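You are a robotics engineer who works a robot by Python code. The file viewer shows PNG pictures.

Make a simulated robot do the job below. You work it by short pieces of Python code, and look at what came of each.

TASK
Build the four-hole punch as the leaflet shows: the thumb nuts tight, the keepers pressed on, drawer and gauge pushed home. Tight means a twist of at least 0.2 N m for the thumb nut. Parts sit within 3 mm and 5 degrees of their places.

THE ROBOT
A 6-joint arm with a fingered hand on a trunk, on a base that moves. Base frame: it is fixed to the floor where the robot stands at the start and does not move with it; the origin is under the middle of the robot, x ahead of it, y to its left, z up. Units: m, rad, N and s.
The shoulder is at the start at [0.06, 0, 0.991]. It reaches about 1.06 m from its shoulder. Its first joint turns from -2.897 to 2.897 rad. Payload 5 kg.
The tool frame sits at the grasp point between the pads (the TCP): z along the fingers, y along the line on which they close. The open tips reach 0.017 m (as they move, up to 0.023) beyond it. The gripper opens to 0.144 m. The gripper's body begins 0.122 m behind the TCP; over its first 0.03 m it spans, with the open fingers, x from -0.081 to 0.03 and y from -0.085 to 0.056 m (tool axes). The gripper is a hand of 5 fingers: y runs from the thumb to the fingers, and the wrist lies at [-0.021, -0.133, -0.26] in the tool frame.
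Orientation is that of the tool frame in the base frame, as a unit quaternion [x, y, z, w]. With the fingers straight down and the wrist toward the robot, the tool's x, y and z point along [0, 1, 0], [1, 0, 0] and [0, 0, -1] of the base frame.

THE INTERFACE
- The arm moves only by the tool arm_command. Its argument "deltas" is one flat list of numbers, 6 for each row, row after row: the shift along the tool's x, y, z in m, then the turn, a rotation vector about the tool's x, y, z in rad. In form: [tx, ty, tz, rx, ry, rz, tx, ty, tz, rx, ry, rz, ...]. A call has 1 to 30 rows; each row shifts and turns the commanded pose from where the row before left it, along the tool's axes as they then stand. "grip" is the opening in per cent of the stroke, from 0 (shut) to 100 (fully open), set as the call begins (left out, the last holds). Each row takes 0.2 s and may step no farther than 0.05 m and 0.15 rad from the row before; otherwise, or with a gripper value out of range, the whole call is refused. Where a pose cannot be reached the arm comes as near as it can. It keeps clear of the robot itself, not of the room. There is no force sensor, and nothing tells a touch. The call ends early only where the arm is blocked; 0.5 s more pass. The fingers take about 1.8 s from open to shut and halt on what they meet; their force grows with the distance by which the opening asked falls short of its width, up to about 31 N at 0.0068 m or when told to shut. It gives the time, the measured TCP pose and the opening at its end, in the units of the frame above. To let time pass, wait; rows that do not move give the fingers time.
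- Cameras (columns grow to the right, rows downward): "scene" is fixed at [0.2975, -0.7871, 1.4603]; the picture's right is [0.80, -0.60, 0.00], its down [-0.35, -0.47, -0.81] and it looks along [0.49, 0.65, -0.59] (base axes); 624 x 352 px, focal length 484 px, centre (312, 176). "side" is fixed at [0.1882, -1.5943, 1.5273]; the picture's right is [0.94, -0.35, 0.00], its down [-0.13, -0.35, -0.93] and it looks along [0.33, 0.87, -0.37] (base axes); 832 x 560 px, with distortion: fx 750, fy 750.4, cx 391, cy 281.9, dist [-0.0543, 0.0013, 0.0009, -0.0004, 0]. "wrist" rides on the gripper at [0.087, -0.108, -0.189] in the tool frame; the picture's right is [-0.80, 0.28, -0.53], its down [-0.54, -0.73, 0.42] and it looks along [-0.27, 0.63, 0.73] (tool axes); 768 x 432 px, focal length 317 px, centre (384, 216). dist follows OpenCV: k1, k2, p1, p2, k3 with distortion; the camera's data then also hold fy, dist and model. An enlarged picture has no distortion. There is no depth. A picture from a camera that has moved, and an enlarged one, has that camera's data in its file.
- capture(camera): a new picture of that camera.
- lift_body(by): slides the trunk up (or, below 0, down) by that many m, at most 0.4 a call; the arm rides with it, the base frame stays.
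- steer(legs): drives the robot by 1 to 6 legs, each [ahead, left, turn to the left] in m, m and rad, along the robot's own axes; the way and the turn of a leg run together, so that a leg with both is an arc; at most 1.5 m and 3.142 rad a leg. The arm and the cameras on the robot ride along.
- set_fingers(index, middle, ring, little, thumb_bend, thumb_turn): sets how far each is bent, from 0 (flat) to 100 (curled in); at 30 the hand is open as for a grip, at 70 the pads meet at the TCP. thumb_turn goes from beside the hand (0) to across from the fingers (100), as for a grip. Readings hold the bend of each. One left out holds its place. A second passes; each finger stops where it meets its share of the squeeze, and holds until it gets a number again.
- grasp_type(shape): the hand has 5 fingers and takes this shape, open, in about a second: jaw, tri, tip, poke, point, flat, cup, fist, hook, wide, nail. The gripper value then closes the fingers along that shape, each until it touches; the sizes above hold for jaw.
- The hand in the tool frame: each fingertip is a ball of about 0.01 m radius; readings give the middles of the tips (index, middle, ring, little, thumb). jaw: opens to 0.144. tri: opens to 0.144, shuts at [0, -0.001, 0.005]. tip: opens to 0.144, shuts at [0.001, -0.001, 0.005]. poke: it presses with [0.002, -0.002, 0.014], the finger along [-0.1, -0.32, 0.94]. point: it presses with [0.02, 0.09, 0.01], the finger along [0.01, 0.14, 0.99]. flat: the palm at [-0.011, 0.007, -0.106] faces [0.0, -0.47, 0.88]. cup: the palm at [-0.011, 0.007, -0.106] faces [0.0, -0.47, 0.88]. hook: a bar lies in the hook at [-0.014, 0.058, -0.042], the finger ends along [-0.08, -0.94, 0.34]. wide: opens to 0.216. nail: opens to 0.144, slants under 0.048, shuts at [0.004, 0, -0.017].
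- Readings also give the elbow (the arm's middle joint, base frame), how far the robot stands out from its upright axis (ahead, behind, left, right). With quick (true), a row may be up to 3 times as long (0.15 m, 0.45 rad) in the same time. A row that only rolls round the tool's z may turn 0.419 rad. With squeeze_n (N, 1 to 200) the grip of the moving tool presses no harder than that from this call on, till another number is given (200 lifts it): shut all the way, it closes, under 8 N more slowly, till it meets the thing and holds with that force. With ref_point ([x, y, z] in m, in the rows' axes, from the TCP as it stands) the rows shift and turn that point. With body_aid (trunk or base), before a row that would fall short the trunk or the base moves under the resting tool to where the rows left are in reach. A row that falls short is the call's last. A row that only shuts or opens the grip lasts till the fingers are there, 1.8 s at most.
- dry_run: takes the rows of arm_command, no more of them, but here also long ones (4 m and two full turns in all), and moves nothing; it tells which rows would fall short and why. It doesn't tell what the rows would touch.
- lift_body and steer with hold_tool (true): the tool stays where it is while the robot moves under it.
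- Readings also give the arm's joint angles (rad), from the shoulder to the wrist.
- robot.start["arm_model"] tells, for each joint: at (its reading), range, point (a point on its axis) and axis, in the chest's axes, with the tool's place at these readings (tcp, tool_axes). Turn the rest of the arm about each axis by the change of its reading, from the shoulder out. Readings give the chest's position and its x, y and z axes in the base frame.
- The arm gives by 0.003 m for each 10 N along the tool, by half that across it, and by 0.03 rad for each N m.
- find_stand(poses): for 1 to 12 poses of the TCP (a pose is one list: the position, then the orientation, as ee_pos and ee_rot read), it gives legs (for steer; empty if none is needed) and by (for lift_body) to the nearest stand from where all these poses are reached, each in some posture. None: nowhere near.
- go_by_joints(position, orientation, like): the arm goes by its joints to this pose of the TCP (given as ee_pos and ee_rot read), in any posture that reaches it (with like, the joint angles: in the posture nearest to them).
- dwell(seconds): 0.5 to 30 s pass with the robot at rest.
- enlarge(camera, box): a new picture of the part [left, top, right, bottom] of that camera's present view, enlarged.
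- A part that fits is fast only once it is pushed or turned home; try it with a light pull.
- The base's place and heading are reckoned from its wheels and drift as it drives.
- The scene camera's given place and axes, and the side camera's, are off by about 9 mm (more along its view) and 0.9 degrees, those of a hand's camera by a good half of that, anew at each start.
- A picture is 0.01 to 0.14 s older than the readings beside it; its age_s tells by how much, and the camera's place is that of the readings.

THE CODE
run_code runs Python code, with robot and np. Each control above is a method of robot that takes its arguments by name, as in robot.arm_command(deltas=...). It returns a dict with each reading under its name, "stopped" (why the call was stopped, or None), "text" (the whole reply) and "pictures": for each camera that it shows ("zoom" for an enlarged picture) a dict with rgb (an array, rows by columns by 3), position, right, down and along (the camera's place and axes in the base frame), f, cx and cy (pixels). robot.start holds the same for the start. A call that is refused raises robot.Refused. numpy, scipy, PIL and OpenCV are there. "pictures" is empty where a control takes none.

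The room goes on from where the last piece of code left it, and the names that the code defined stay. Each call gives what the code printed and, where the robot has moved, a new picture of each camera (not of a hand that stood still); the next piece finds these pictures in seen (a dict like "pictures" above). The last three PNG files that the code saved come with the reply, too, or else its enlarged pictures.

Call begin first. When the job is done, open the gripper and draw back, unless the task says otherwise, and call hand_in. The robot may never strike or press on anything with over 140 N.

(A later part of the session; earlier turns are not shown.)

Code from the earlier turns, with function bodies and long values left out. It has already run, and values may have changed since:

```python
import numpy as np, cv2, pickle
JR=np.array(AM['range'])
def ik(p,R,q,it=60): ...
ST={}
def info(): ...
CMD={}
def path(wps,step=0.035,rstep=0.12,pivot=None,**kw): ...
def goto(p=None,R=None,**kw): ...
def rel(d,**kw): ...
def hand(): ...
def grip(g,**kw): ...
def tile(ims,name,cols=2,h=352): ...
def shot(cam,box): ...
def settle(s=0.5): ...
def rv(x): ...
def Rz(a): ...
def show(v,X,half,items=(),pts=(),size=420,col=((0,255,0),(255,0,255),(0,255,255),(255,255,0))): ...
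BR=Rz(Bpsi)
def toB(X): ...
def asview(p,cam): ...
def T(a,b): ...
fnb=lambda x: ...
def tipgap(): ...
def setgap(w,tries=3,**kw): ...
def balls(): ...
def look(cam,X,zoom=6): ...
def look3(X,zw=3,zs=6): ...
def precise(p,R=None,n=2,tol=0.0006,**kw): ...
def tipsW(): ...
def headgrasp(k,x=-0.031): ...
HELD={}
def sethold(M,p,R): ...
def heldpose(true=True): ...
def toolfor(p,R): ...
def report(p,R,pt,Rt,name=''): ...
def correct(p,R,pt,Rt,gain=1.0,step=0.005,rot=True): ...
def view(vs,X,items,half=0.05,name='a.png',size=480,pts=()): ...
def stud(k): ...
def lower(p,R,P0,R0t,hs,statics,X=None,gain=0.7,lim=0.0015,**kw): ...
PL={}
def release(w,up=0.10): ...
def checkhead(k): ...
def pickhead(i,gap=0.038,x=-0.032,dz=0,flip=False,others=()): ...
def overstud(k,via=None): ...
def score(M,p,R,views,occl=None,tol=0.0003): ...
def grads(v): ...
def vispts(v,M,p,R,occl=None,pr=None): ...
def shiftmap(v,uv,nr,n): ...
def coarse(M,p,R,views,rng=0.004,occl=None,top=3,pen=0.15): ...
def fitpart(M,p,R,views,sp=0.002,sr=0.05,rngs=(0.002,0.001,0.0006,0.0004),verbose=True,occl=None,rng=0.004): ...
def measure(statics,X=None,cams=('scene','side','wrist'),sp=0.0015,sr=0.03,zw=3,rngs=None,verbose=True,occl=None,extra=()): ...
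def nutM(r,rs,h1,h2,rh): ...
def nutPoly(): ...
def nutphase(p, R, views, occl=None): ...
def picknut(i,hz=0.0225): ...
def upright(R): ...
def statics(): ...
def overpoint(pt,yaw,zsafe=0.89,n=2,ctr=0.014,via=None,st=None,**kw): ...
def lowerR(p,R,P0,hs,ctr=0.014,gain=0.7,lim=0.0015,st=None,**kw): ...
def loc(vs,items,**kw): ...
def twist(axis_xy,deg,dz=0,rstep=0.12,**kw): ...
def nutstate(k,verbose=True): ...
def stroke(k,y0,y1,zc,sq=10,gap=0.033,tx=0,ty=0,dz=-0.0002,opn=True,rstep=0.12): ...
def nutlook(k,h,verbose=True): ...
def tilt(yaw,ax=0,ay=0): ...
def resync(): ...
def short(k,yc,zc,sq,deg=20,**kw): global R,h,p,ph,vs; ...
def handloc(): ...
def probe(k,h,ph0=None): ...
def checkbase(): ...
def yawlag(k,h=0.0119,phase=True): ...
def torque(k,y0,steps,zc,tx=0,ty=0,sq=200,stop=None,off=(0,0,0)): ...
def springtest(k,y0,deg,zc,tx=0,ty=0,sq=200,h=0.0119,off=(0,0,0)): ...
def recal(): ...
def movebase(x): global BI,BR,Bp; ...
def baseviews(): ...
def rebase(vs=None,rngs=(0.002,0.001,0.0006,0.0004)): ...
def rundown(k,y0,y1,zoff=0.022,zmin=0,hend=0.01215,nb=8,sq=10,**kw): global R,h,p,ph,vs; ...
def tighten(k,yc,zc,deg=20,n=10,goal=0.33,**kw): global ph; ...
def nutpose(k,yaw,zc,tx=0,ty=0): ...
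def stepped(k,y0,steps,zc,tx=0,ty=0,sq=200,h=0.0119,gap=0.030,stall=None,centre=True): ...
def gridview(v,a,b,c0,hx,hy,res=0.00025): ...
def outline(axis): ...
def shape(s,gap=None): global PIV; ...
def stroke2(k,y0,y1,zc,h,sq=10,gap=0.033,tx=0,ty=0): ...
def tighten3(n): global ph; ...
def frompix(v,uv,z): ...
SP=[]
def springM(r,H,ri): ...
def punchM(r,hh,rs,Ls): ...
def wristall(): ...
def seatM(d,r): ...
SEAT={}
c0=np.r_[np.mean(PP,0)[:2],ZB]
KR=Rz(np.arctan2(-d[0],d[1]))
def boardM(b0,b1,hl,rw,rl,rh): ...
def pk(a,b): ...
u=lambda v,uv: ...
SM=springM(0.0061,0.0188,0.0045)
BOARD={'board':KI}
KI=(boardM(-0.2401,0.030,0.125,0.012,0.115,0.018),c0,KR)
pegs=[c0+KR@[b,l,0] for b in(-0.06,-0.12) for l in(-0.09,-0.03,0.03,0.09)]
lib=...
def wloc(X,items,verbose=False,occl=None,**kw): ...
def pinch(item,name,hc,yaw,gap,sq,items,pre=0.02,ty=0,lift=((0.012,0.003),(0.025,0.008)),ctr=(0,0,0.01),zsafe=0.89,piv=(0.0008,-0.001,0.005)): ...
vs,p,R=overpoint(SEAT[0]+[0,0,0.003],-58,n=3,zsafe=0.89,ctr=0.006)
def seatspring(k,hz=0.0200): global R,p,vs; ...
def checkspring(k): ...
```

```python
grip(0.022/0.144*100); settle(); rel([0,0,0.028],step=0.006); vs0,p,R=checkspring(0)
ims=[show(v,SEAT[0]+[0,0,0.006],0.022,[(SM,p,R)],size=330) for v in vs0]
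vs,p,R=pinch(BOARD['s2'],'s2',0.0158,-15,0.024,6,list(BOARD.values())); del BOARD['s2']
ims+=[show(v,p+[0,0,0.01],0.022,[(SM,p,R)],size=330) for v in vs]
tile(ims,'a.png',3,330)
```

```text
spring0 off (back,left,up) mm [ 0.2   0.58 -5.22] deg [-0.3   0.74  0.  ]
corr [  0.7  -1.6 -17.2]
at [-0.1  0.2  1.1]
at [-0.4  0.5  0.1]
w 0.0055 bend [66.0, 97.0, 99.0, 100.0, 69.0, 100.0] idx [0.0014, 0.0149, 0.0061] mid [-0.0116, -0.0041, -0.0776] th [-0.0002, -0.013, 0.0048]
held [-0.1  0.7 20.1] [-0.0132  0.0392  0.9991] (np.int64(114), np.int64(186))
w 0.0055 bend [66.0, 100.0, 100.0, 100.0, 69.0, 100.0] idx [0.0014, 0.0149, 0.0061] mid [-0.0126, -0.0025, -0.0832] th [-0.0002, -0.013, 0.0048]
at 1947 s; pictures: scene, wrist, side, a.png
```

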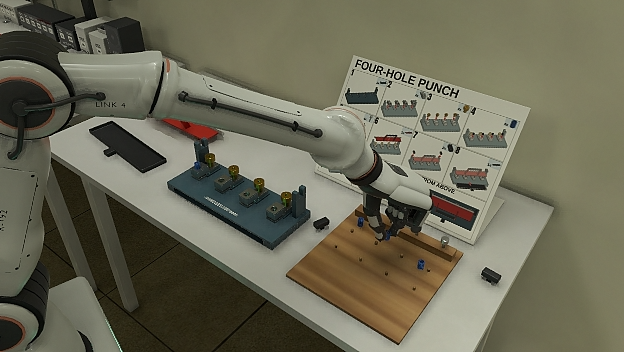

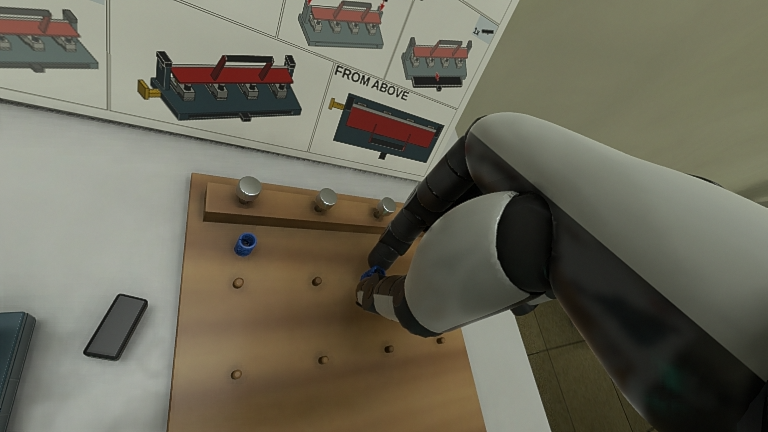

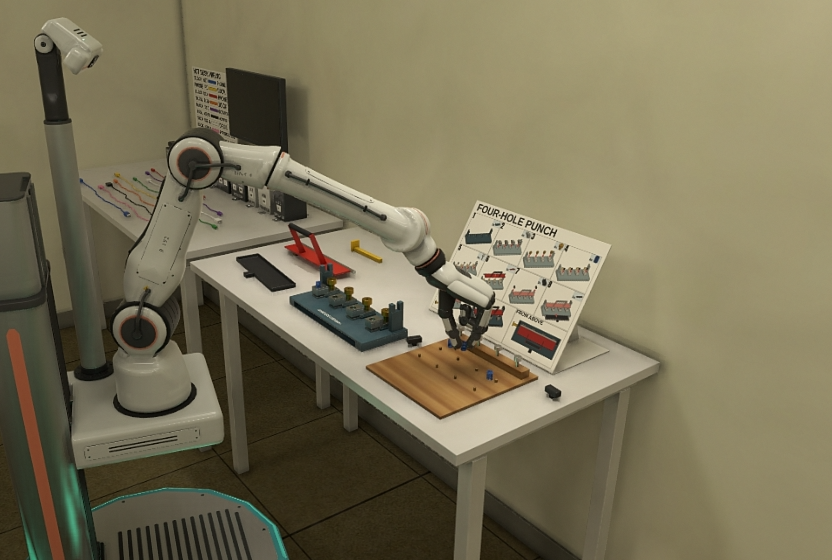

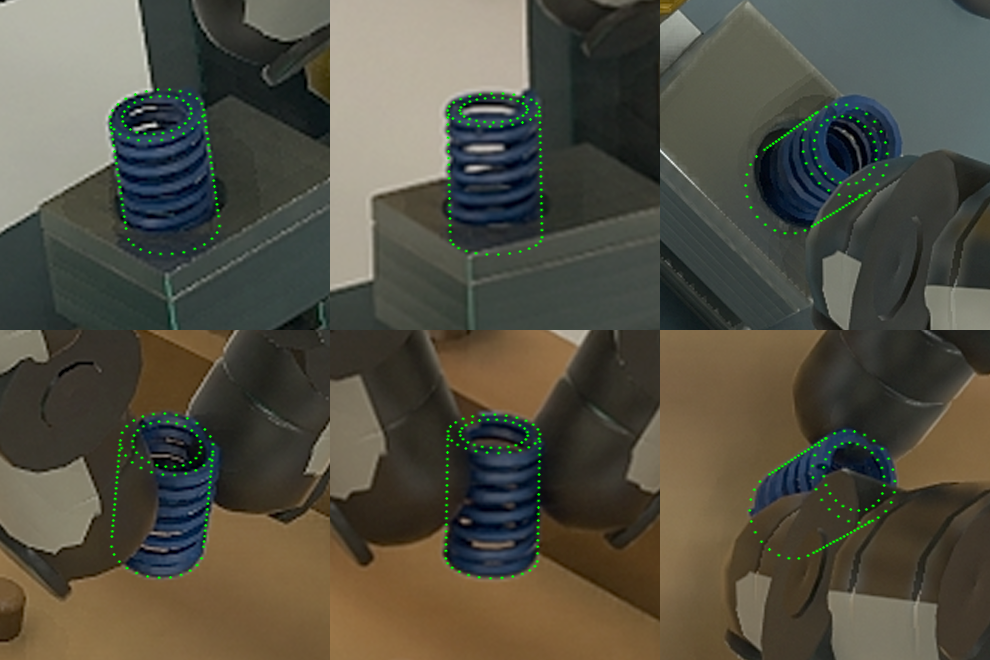

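```python
def placespring(k,yaw=-58):
    global vs,p,R
    hz=HELD['p'][2]
    vs,p,R=overpoint(SEAT[k]+[0,0,0.004],yaw,n=3,zsafe=0.89,ctr=0.006,verbose=False)
    assert np.linalg.norm((p-SEAT[k])[:2])<0.0013
    seatspring(k,hz=min(max(hz,0.0195),0.021)-0.0003)
    assert np.linalg.norm((p-SEAT[k])[:2])<0.0016 and (ST['tp']-SEAT[k])[2]<0.0185
    grip(0.022/0.144*100); settle(); rel([0,0,0.028],step=0.006); vs0,p,R=checkspring(k)
    return [show(v,SEAT[k]+[0,0,0.006],0.022,[(SM,p,R)],size=330) for v in vs0]
ims=placespring(1)
vs,p,R=pinch(BOARD['s0'],'s0',0.0158,-74,0.024,6,list(BOARD.values())); del BOARD['s0']
ims+=[show(v,p+[0,0,0.01],0.022,[(SM,p,R)],size=330) for v in vs]
tile(ims,'a.png',3,330)
```

```text
off (back,left,up) mm [-0.53  0.02  6.28] deg [-1.12  2.11  0.  ]
 off (back,left,up) mm [0.37 0.46 0.35] deg [ 1.44 -0.83  0.  ]
 off (back,left,up) mm [ 0.19  0.13 -0.37] deg [ 0.87  0.02 -0.  ]
 off (back,left,up) mm [ 0.29  0.7  -4.33] deg [ 0.8   0.28 -0.  ]
tcp above 16.944506675953708
w 0.0059 bend [66.0, 100.0, 100.0, 100.0, 69.0, 100.0] idx [0.0014, 0.0149, 0.0061] mid [-0.0126, -0.0025, -0.0832] th [0.0002, -0.0148, 0.004]
spring1 off (back,left,up) mm [-0.1   0.38 -3.44] deg [-1.63  0.73 -0.  ]
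corr [  0.9  -1.4 -17.1]
at [-0.3 -0.4  0.9]
at [0.3 0.6 0.1]
w 0.0083 bend [67.0, 99.0, 100.0, 100.0, 68.0, 100.0] idx [0.0008, 0.014, 0.0066] mid [-0.0124, -0.0055, -0.0789] th [-0.0004, -0.0164, 0.0046]
held [ 0.6 -0.9 20.1] [0.0333 0.0248 0.9991] (np.int64(108), np.int64(202))
w 0.0083 bend [67.0, 100.0, 100.0, 100.0, 68.0, 100.0] idx [0.0008, 0.014, 0.0066] mid [-0.0119, -0.004, -0.0827] th [-0.0004, -0.0164, 0.0046]
at 1975 s; pictures: scene, wrist, side, a.png
```

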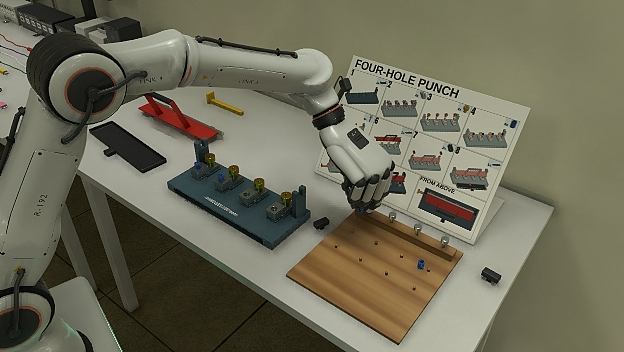

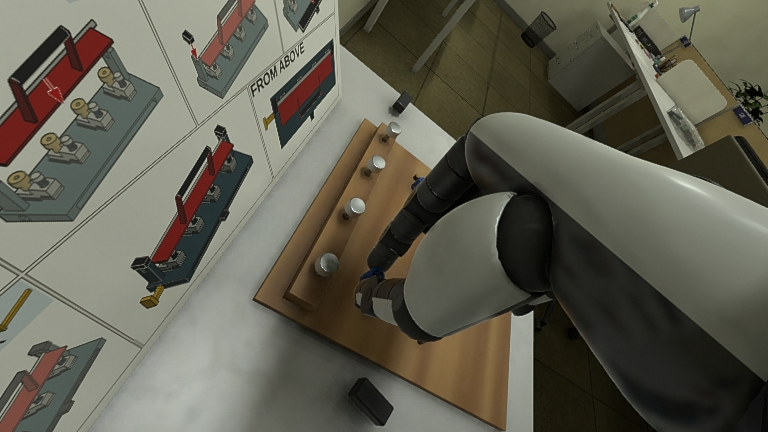

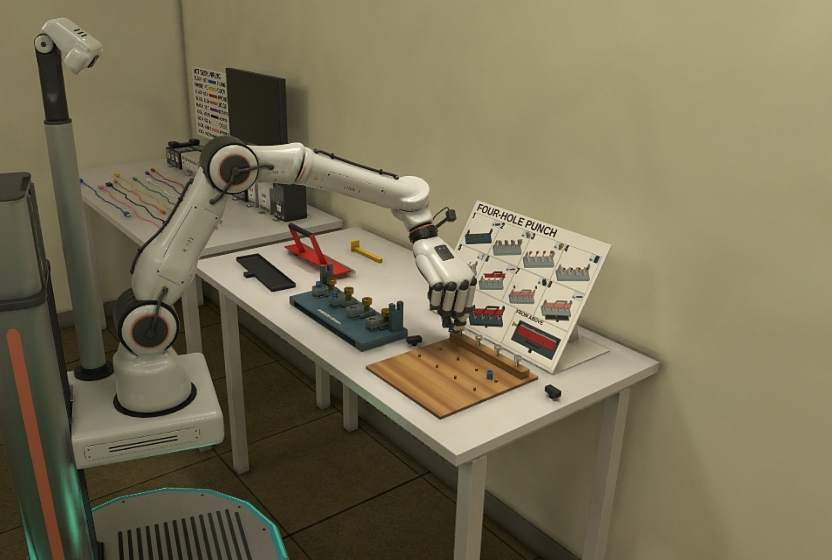

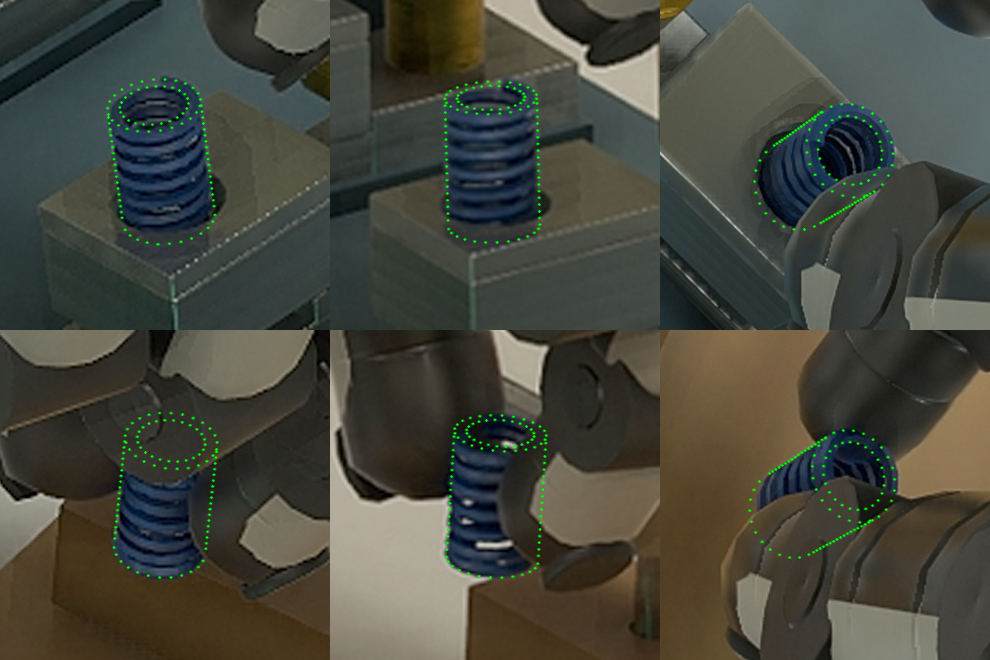

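```python
ims=placespring(2)
vs,p,R=pinch(BOARD['s3'],'s3',0.0162,2,0.024,6,list(BOARD.values())); del BOARD['s3']
ims+=[show(v,p+[0,0,0.01],0.022,[(SM,p,R)],size=330) for v in vs]
tile(ims,'a.png',3,330)
```

```text
off (back,left,up) mm [-0.58  0.84  5.71] deg [ 0.88 -0.38 -0.  ]
 off (back,left,up) mm [0.76 0.32 1.03] deg [ 1.06 -0.63  0.  ]
 off (back,left,up) mm [-0.07  0.    0.37] deg [-0.8  -1.01  0.  ]
 fit 76/171
 off (back,left,up) mm [-0.35 -1.34 -2.05] deg [-0.92 -0.2   0.  ]
tcp above 18.256972095870516
w 0.0084 bend [67.0, 100.0, 100.0, 100.0, 68.0, 100.0] idx [0.0008, 0.014, 0.0066] mid [-0.0119, -0.004, -0.0827] th [-0.0004, -0.0164, 0.0046]
 fit 74/211
spring2 off (back,left,up) mm [ 2.18  1.68 -2.95] deg [ 0.68 -0.29  0.  ]
corr [  0.1  -1.3 -16.2]
at [-0.2  0.8  1.6]
at [ 0.1 -0.1  0.5]
w 0.0058 bend [67.0, 100.0, 100.0, 100.0, 68.0, 100.0] idx [0.0007, 0.0141, 0.006] mid [-0.0131, -0.0044, -0.081] th [-0.0008, -0.0165, 0.0049]
held [ 1.2 -1.5 22.9] [ 0.0387 -0.0233  0.999 ] (np.int64(96), np.int64(144))
w 0.0058 bend [67.0, 100.0, 100.0, 100.0, 68.0, 100.0] idx [0.0007, 0.0141, 0.006] mid [-0.012, -0.0026, -0.0821] th [-0.0008, -0.0165, 0.0049]
at 2002 s; pictures: scene, wrist, side, a.png
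```

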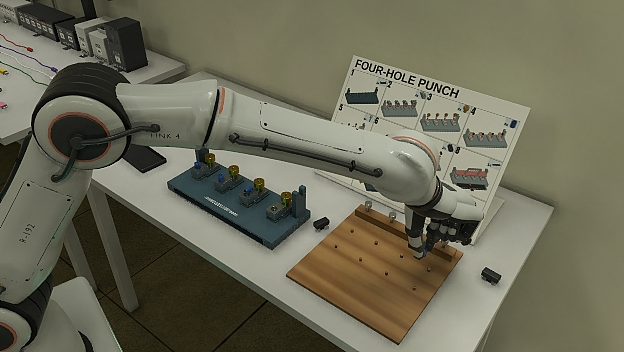

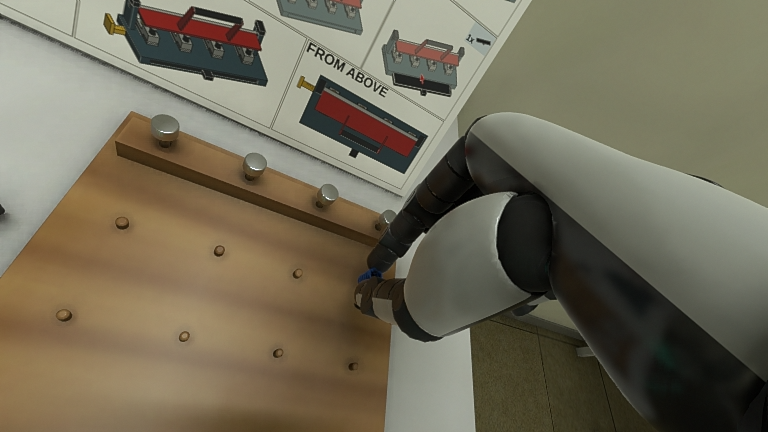

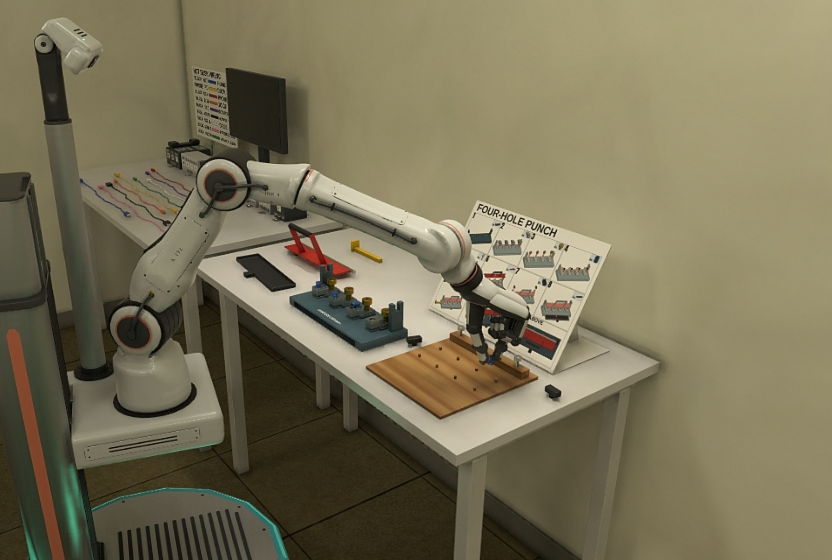

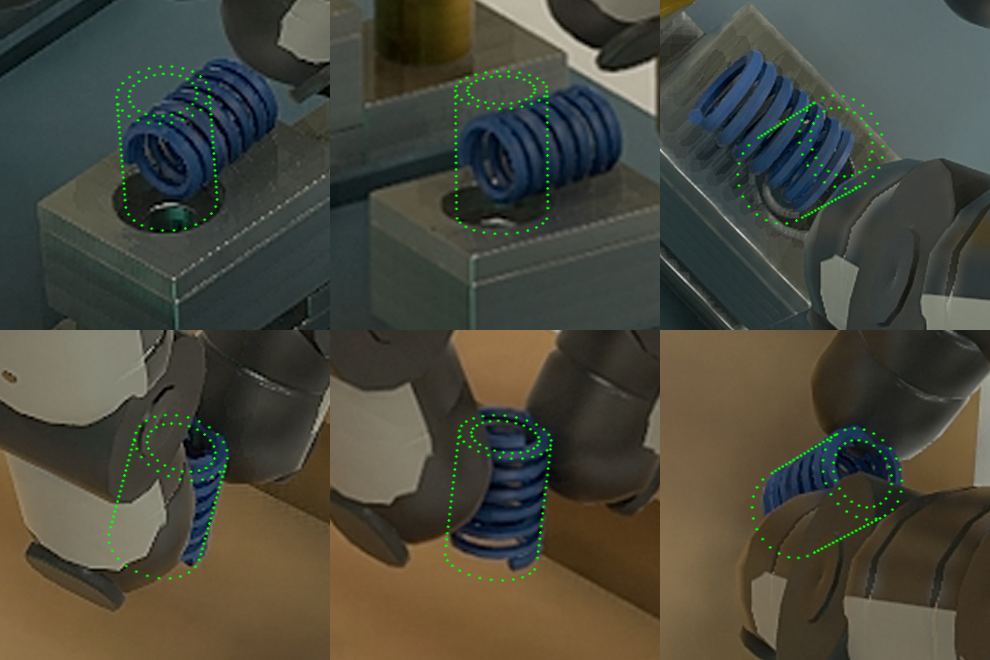

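```python
info(); hand(); print(PL.keys(),BOARD.keys()); print([toB(s) for s in (SEAT if isinstance(SEAT,list) else SEAT.values())])
PL.pop('spring2',None)
X=SEAT[2]+[0,0,0.005]
vs=look3(X)
tile([show(v,X,0.04,size=600) for v in vs[:2]]+[robot.capture(camera='wrist')['pictures']['wrist']['rgb']],'a.png',2,600)
```

```text
t 2001.8 p [ 0.8715 -0.3922  0.8147] yaw 1.95 z [-0.0058  0.0084 -0.9999] w 0.0058 q [0.478, 0.471, 0.0, 1.466, 0.283, 0.801, -1.021] chest [0.1534, -0.147, 0.8884]
w 0.0058 bend [67.0, 100.0, 100.0, 100.0, 68.0, 100.0] idx [0.0007, 0.0141, 0.006] mid [-0.012, -0.0026, -0.0821] th [-0.0008, -0.0165, 0.0049]
dict_keys(['head2', 'head3', 'head0', 'head1', 'nut2', 'nut0', 'nut3', 'nut1', 'spring0', 'spring1', 'spring2']) dict_keys(['board', 'p0', 'p1', 'p2', 'p3'])
[array([0.0008, 0.1204, 0.0266]), array([0.0008, 0.0403, 0.0266]), array([ 0.0004, -0.0394,  0.0265]), array([ 0.0007, -0.1194,  0.0266])]
at 2002 s; pictures: a.png
```

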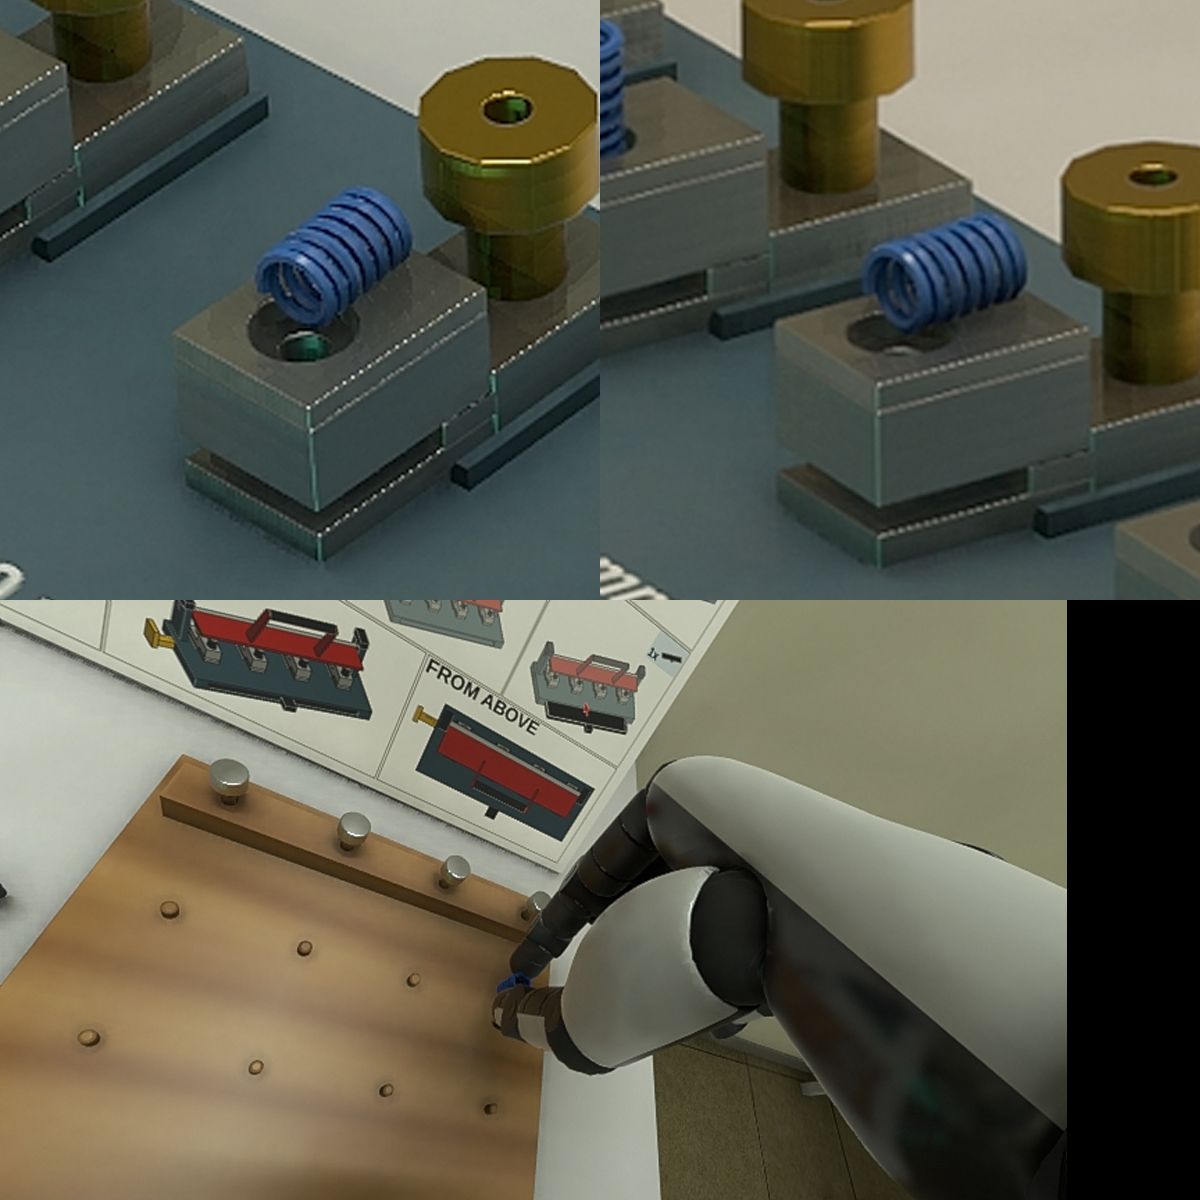

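```python
HELD['p'][2]=0.0215
vs,p,R=overpoint(SEAT[3]+[0,0,0.005],-40,n=3,zsafe=0.89,ctr=0.006,verbose=False)
print(HELD['p']*1000,R[:,2],ST['score'],(ST['tp']-SEAT[3])@BR*1000); hand()
tile([show(v,SEAT[3]+[0,0,0.012],0.025,[],size=450) for v in vs]+[show(v,SEAT[3]+[0,0,0.012],0.025,[(SM,p,R),PL['head3']],size=450) for v in vs],'a.png',3,450)
```

```text
off (back,left,up) mm [-0.64  0.66  4.71] deg [-0.7   1.06 -0.  ]
 off (back,left,up) mm [-0.67  0.63 -0.98] deg [-0.88  1.55 -0.  ]
 off (back,left,up) mm [0.46 0.18 1.95] deg [ 2.41 -0.8  -0.  ]
[ 1.832  -1.7579 21.7158] [-0.0022 -0.0443  0.999 ] (np.int64(93), np.int64(172)) [-0.9147 -2.0556 28.6569]
w 0.0061 bend [67.0, 100.0, 100.0, 100.0, 68.0, 100.0] idx [0.0014, 0.0131, 0.0058] mid [-0.012, -0.0026, -0.0821] th [0.0011, -0.0145, 0.0038]
at 2009 s; pictures: scene, wrist, side, a.png
```

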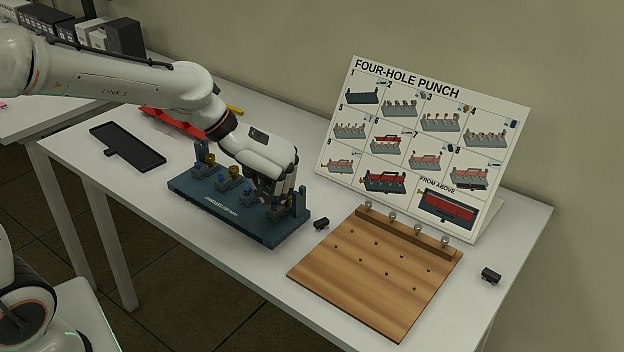

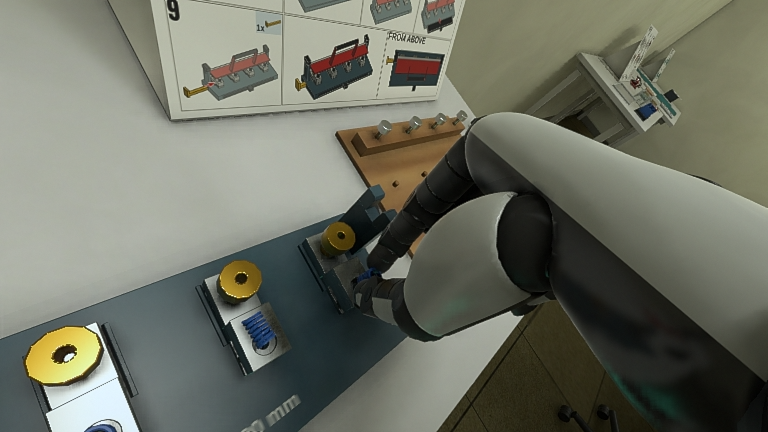

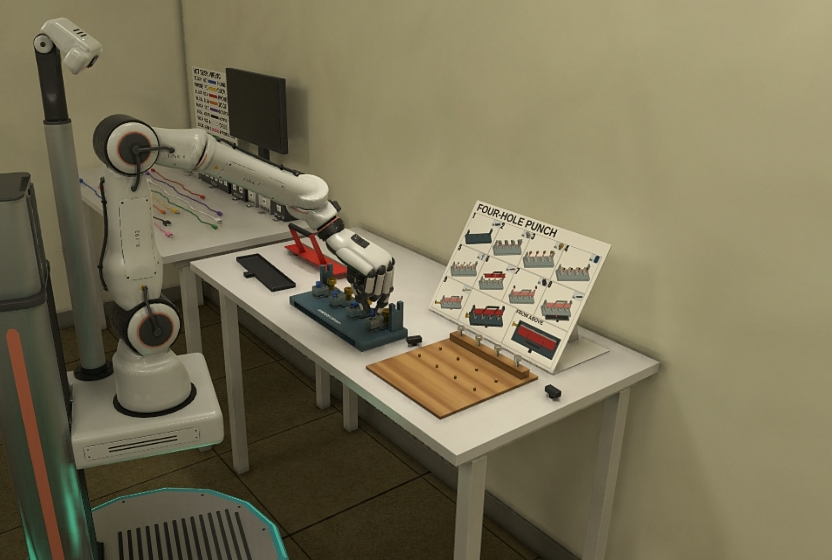

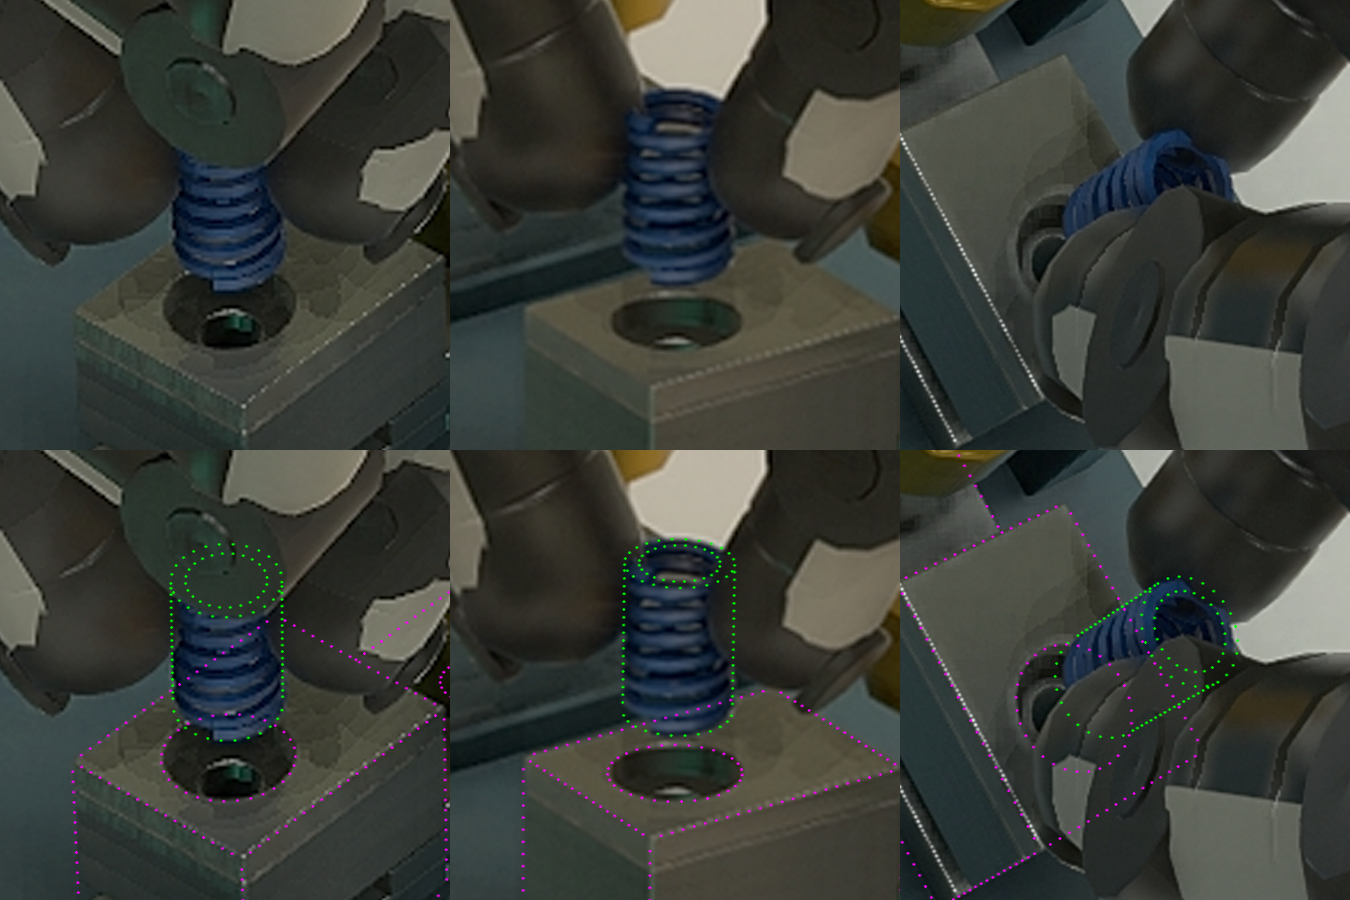

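```python
ims=[]
for tz in (0.0225,0.0182):
    d=np.r_[(SEAT[3]-p)[:2]*0.6,SEAT[3][2]+tz-ST['tp'][2]]; rel(d,step=0.002); settle()
    vs,p,R=measure(statics(),X=SEAT[3]+[0,0,0.005],verbose=False); report(p,R,SEAT[3],upright(R)); print('tcp',(ST['tp']-SEAT[3])@BR*1000,HELD['p']*1000,ST['score']); hand()
    ims+=[show(v,SEAT[3]+[0,0,0.008],0.02,[],size=450) for v in vs]
    if np.linalg.norm((p-SEAT[3])[:2])>0.0012: break
tile(ims,'a.png',3,450)
```

```text
off (back,left,up) mm [0.12 0.64 0.53] deg [ 3.43 -0.59  0.  ]
tcp [-1.2659 -1.6506 22.4675] [ 1.8715 -1.7957 21.9469] (np.int64(80), np.int64(161))
w 0.0061 bend [67.0, 100.0, 100.0, 100.0, 68.0, 100.0] idx [0.0014, 0.0131, 0.0058] mid [-0.012, -0.0026, -0.0821] th [0.0011, -0.0145, 0.0038]
 off (back,left,up) mm [-0.76  0.32 -4.28] deg [ 5.01 -0.34 -0.  ]
tcp [-1.7643 -2.3462 18.4589] [ 1.773  -2.3352 22.7313] (np.int64(68), np.int64(110))
w 0.0073 bend [67.0, 100.0, 100.0, 100.0, 67.0, 100.0] idx [0.0014, 0.0131, 0.0058] mid [-0.012, -0.0026, -0.0821] th [-0.0004, -0.0145, 0.0038]
at 2012 s; pictures: scene, wrist, side, a.png
```

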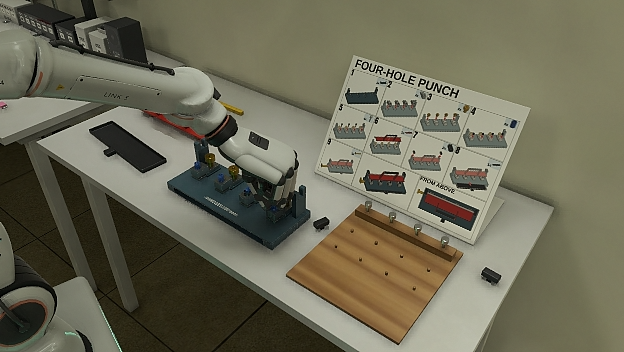

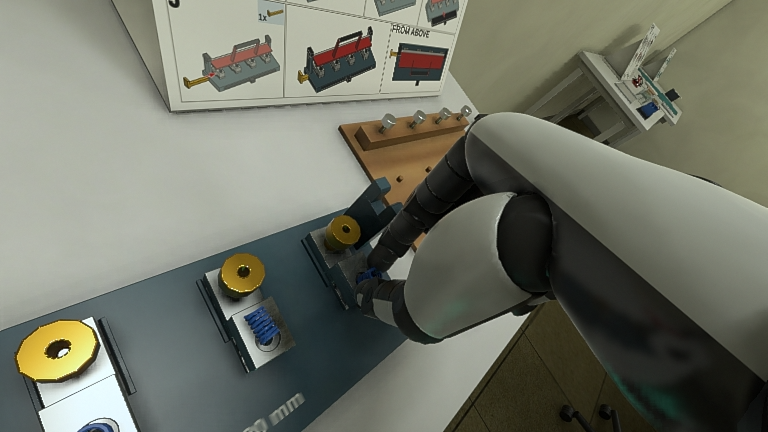

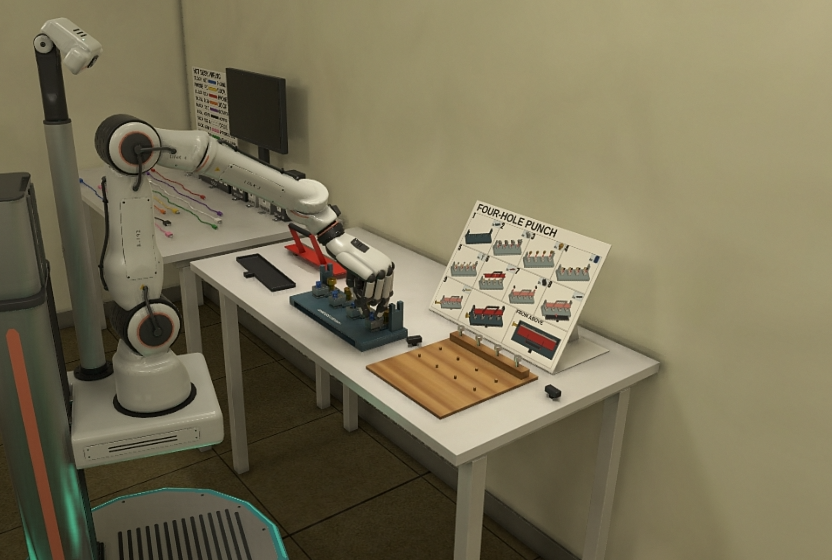

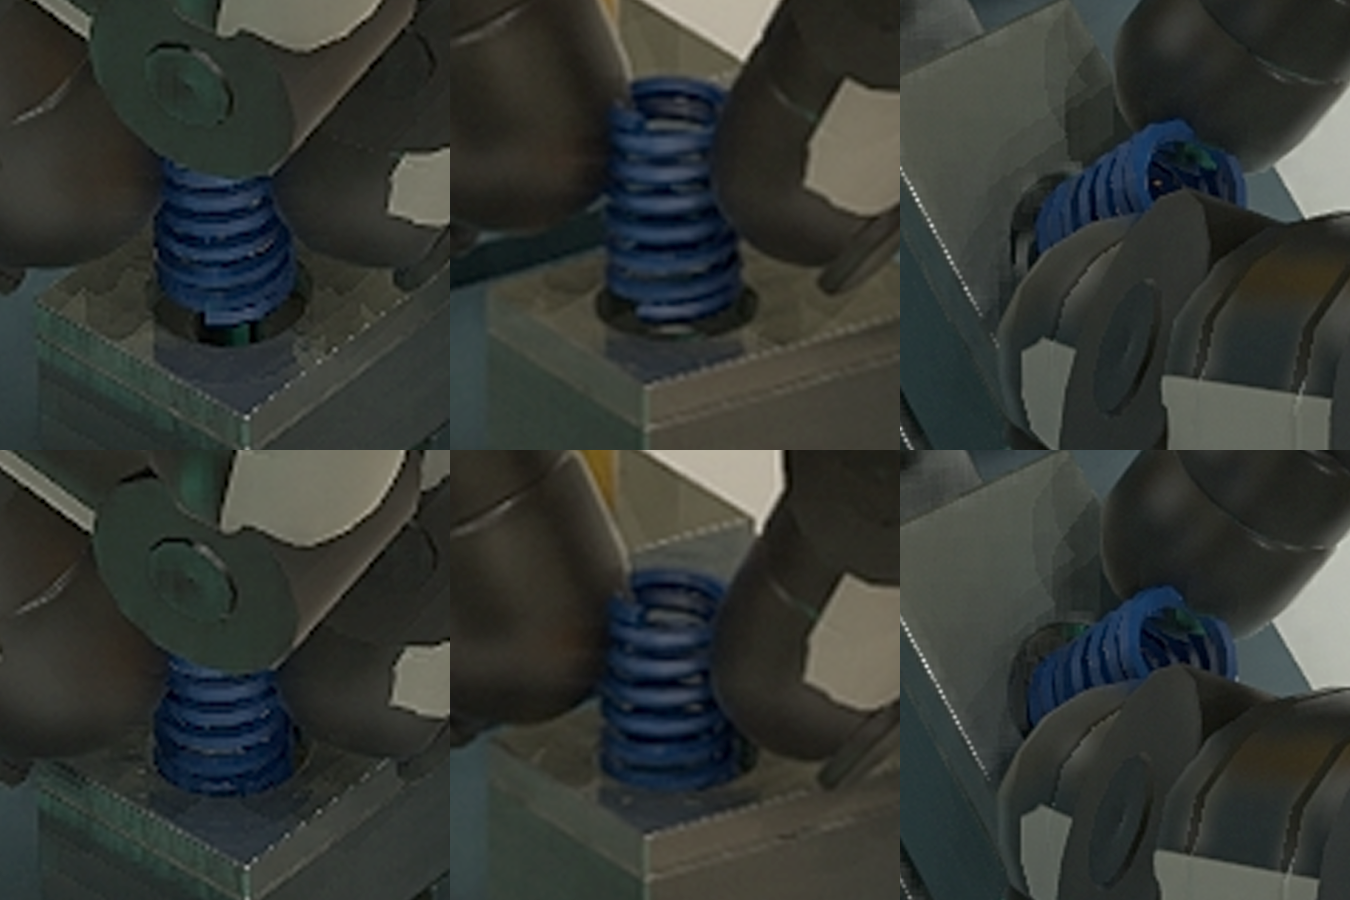

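```python
rel(BR@np.array([0.0007,0.0009,-0.0003]),step=0.002); settle()
vs,p,R=measure(statics(),X=SEAT[3]+[0,0,0.005],verbose=False); report(p,R,SEAT[3],upright(R)); print('tcp',(ST['tp']-SEAT[3])@BR*1000,HELD['p']*1000,ST['score']); hand()
ims=[show(v,SEAT[3]+[0,0,0.008],0.02,[],size=450) for v in vs]
assert (ST['tp']-SEAT[3])[2]<0.0188
grip(0.022/0.144*100); settle(); rel([0,0,0.028],step=0.006); vs0,p,R=checkspring(3)
tile(ims+[show(v,SEAT[3]+[0,0,0.008],0.02,[(SM,p,R)],size=450) for v in vs0],'a.png',3,450)
```

```text
off (back,left,up) mm [ 0.4   0.87 -4.71] deg [4.4  0.07 0.  ]
tcp [-0.5613 -1.6283 18.3868] [ 1.6337 -2.2375 23.0888] (np.int64(62), np.int64(102))
w 0.0073 bend [67.0, 100.0, 100.0, 100.0, 67.0, 100.0] idx [0.0014, 0.0131, 0.0058] mid [-0.012, -0.0026, -0.0821] th [-0.0004, -0.0145, 0.0038]
spring3 off (back,left,up) mm [-0.48  1.62 -4.37] deg [ 1.75 -1.41  0.  ]
at 2017 s; pictures: scene, wrist, side, a.png
```

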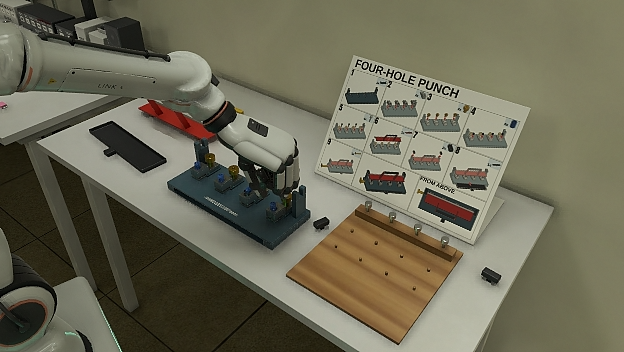

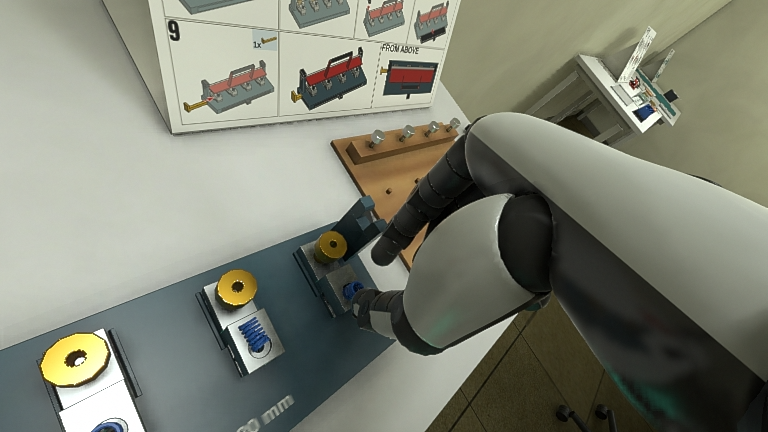

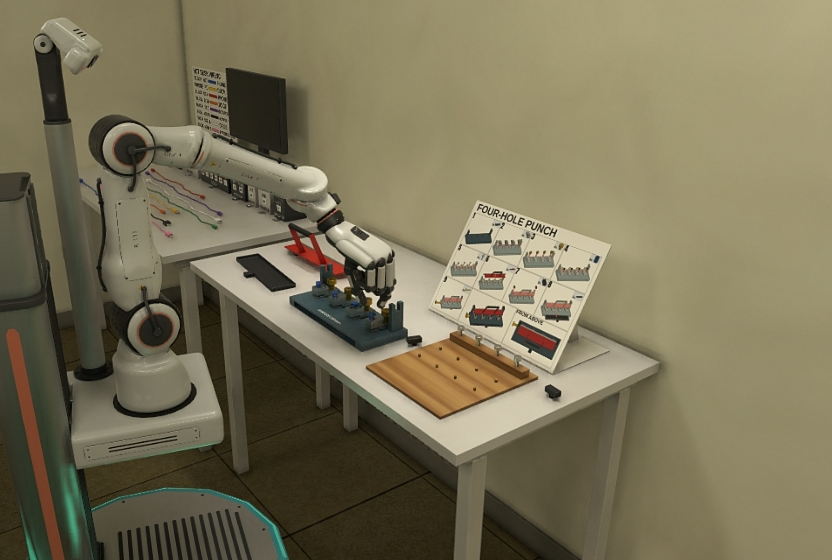

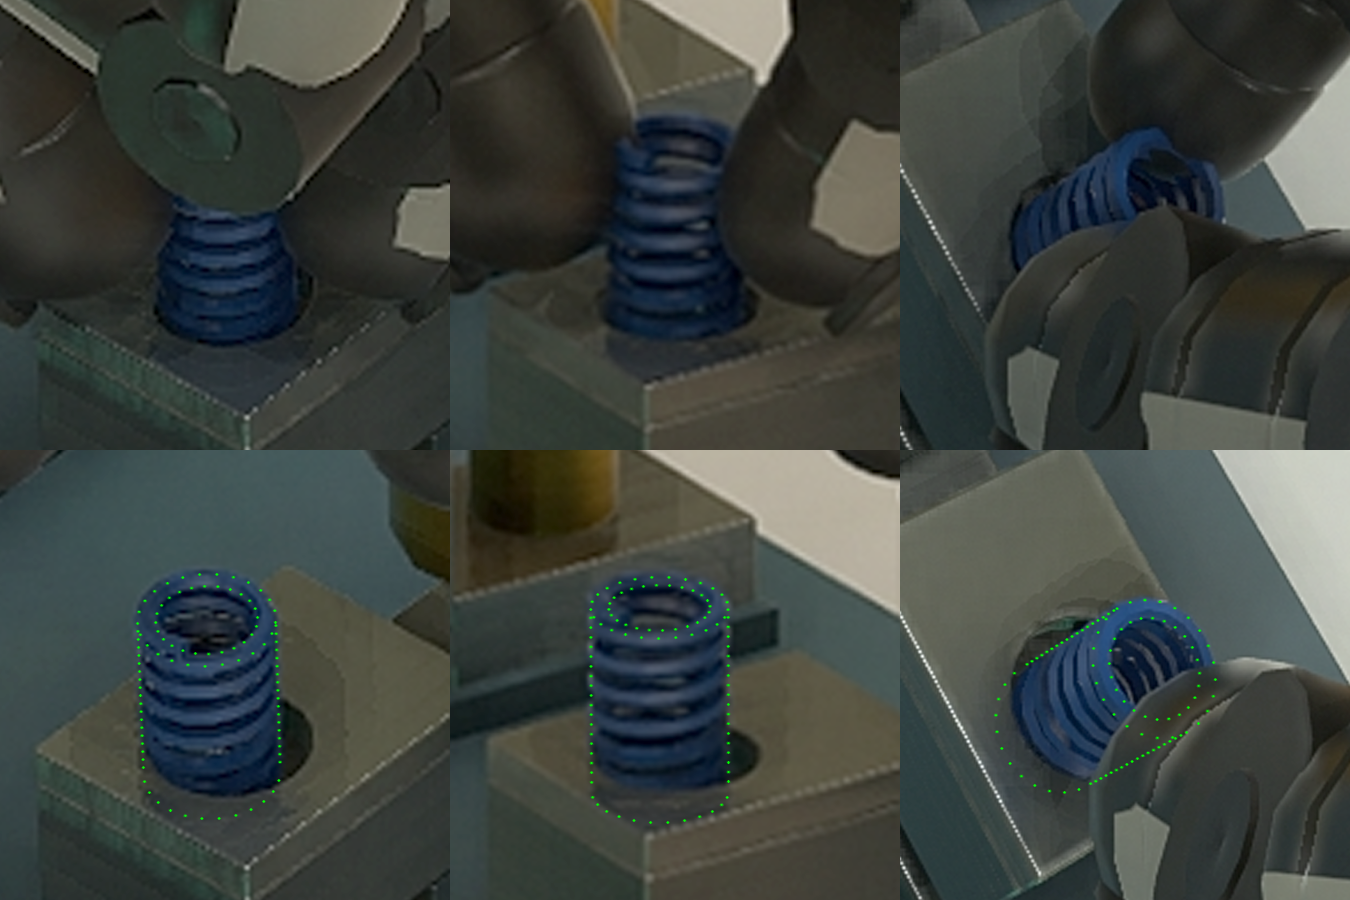

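```python
rel([0,0,0.02]); X=SEAT[2]+BR@np.array([0.011,0,0.006])
vs=look3(X,zw=5); ex=wloc(X,statics()); vs[2]['d']=ex[0]['d']
R0s=BR@rv([0,np.pi/2,0]); P0s=SEAT[2]+BR@np.array([0.001,0,0.0061])
ps,Rs=fitpart(SM,P0s,R0s,vs,sp=0.002,sr=0.1,rng=0.003,occl=statics())
print((ps-SEAT[2])@BR*1000,Rs[:,2]@BR)
view(vs,X,[(SM,ps,Rs)],0.022,size=450)
ch=np.array(ST['r']['chest position']); 
print({k:v for k,v in ST['r'].items() if 'chest' in k})
def reach(p,R,q=None):
    q,e,s=ik(np.array(p)-np.array(ST['r']['chest position']),R,ST['r']['joint angles'] if q is None else q,it=150); return q,e,s
for yaw,ay in [(-74.5,0),(-74.5,30),(-74.5,45),(-74.5,55),(-74.5,-35),(-74.5,-45),(-74.5,-55),(-50,35),(-50,-35)]:
    R=tilt(yaw,0,ay); q,e,s=reach(X,R); print(yaw,ay,'z',(R[:,2]@BR).round(2),q.round(2),round(e,4),round(s,3))
print(JR.T)
```

```text
fit 168/220
[-1.3839  0.6237  6.4503] [ 0.9959  0.0884 -0.0165]
{'chest position': [0.1526, -0.1456, 0.8887], 'chest axes': [[1.0, -0.0004, -0.0005], [0.0004, 1.0, -0.0005], [0.0005, 0.0005, 1.0]]}
-74.5 0 z [ 0.  0. -1.] [-0.5   0.2   0.    1.87 -1.11  1.56  1.59] 0.0 0.118
-74.5 30 z [ 0.5   0.   -0.87] [-0.58 -0.06  0.    2.29 -1.33  1.11  2.41] 0.0 0.112
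-74.5 45 z [ 0.71  0.   -0.71] [-0.63 -0.09  0.    2.47 -1.64  1.04  2.93] 0.0 0.098
-74.5 55 z [ 0.82  0.   -0.57] [-0.66 -0.07  0.    2.57 -1.9   1.1   3.  ] 0.0841 0.095
-74.5 -35 z [-0.57 -0.   -0.82] [-0.45  0.64  0.    1.31 -1.43  2.34  0.7 ] 0.0 0.074
-74.5 -45 z [-0.71 -0.   -0.71] [-0.44  0.78  0.    1.15 -1.7   2.67  0.32] 0.0 0.047
-74.5 -55 z [-0.82 -0.   -0.57] [-0.35  1.8   0.    0.03 -2.86  2.86 -3.  ] 0.7814 0.014
-50 35 z [ 0.52  0.24 -0.82] [-0.38 -0.24  0.    2.51 -1.48  0.52  2.47] 0.0 0.051
-50 -35 z [-0.52 -0.24 -0.82] [-0.54  0.48  0.    1.56 -1.36  1.94  0.75] 0.0 0.103
[[-2.8623 -1.4661  0.      0.0349 -2.8623 -2.8623 -3.002 ]
 [ 2.8623  2.0595  0.      2.5656  2.8623  2.8623  3.002 ]]
at 2019 s; pictures: scene, wrist, side, a.png
```

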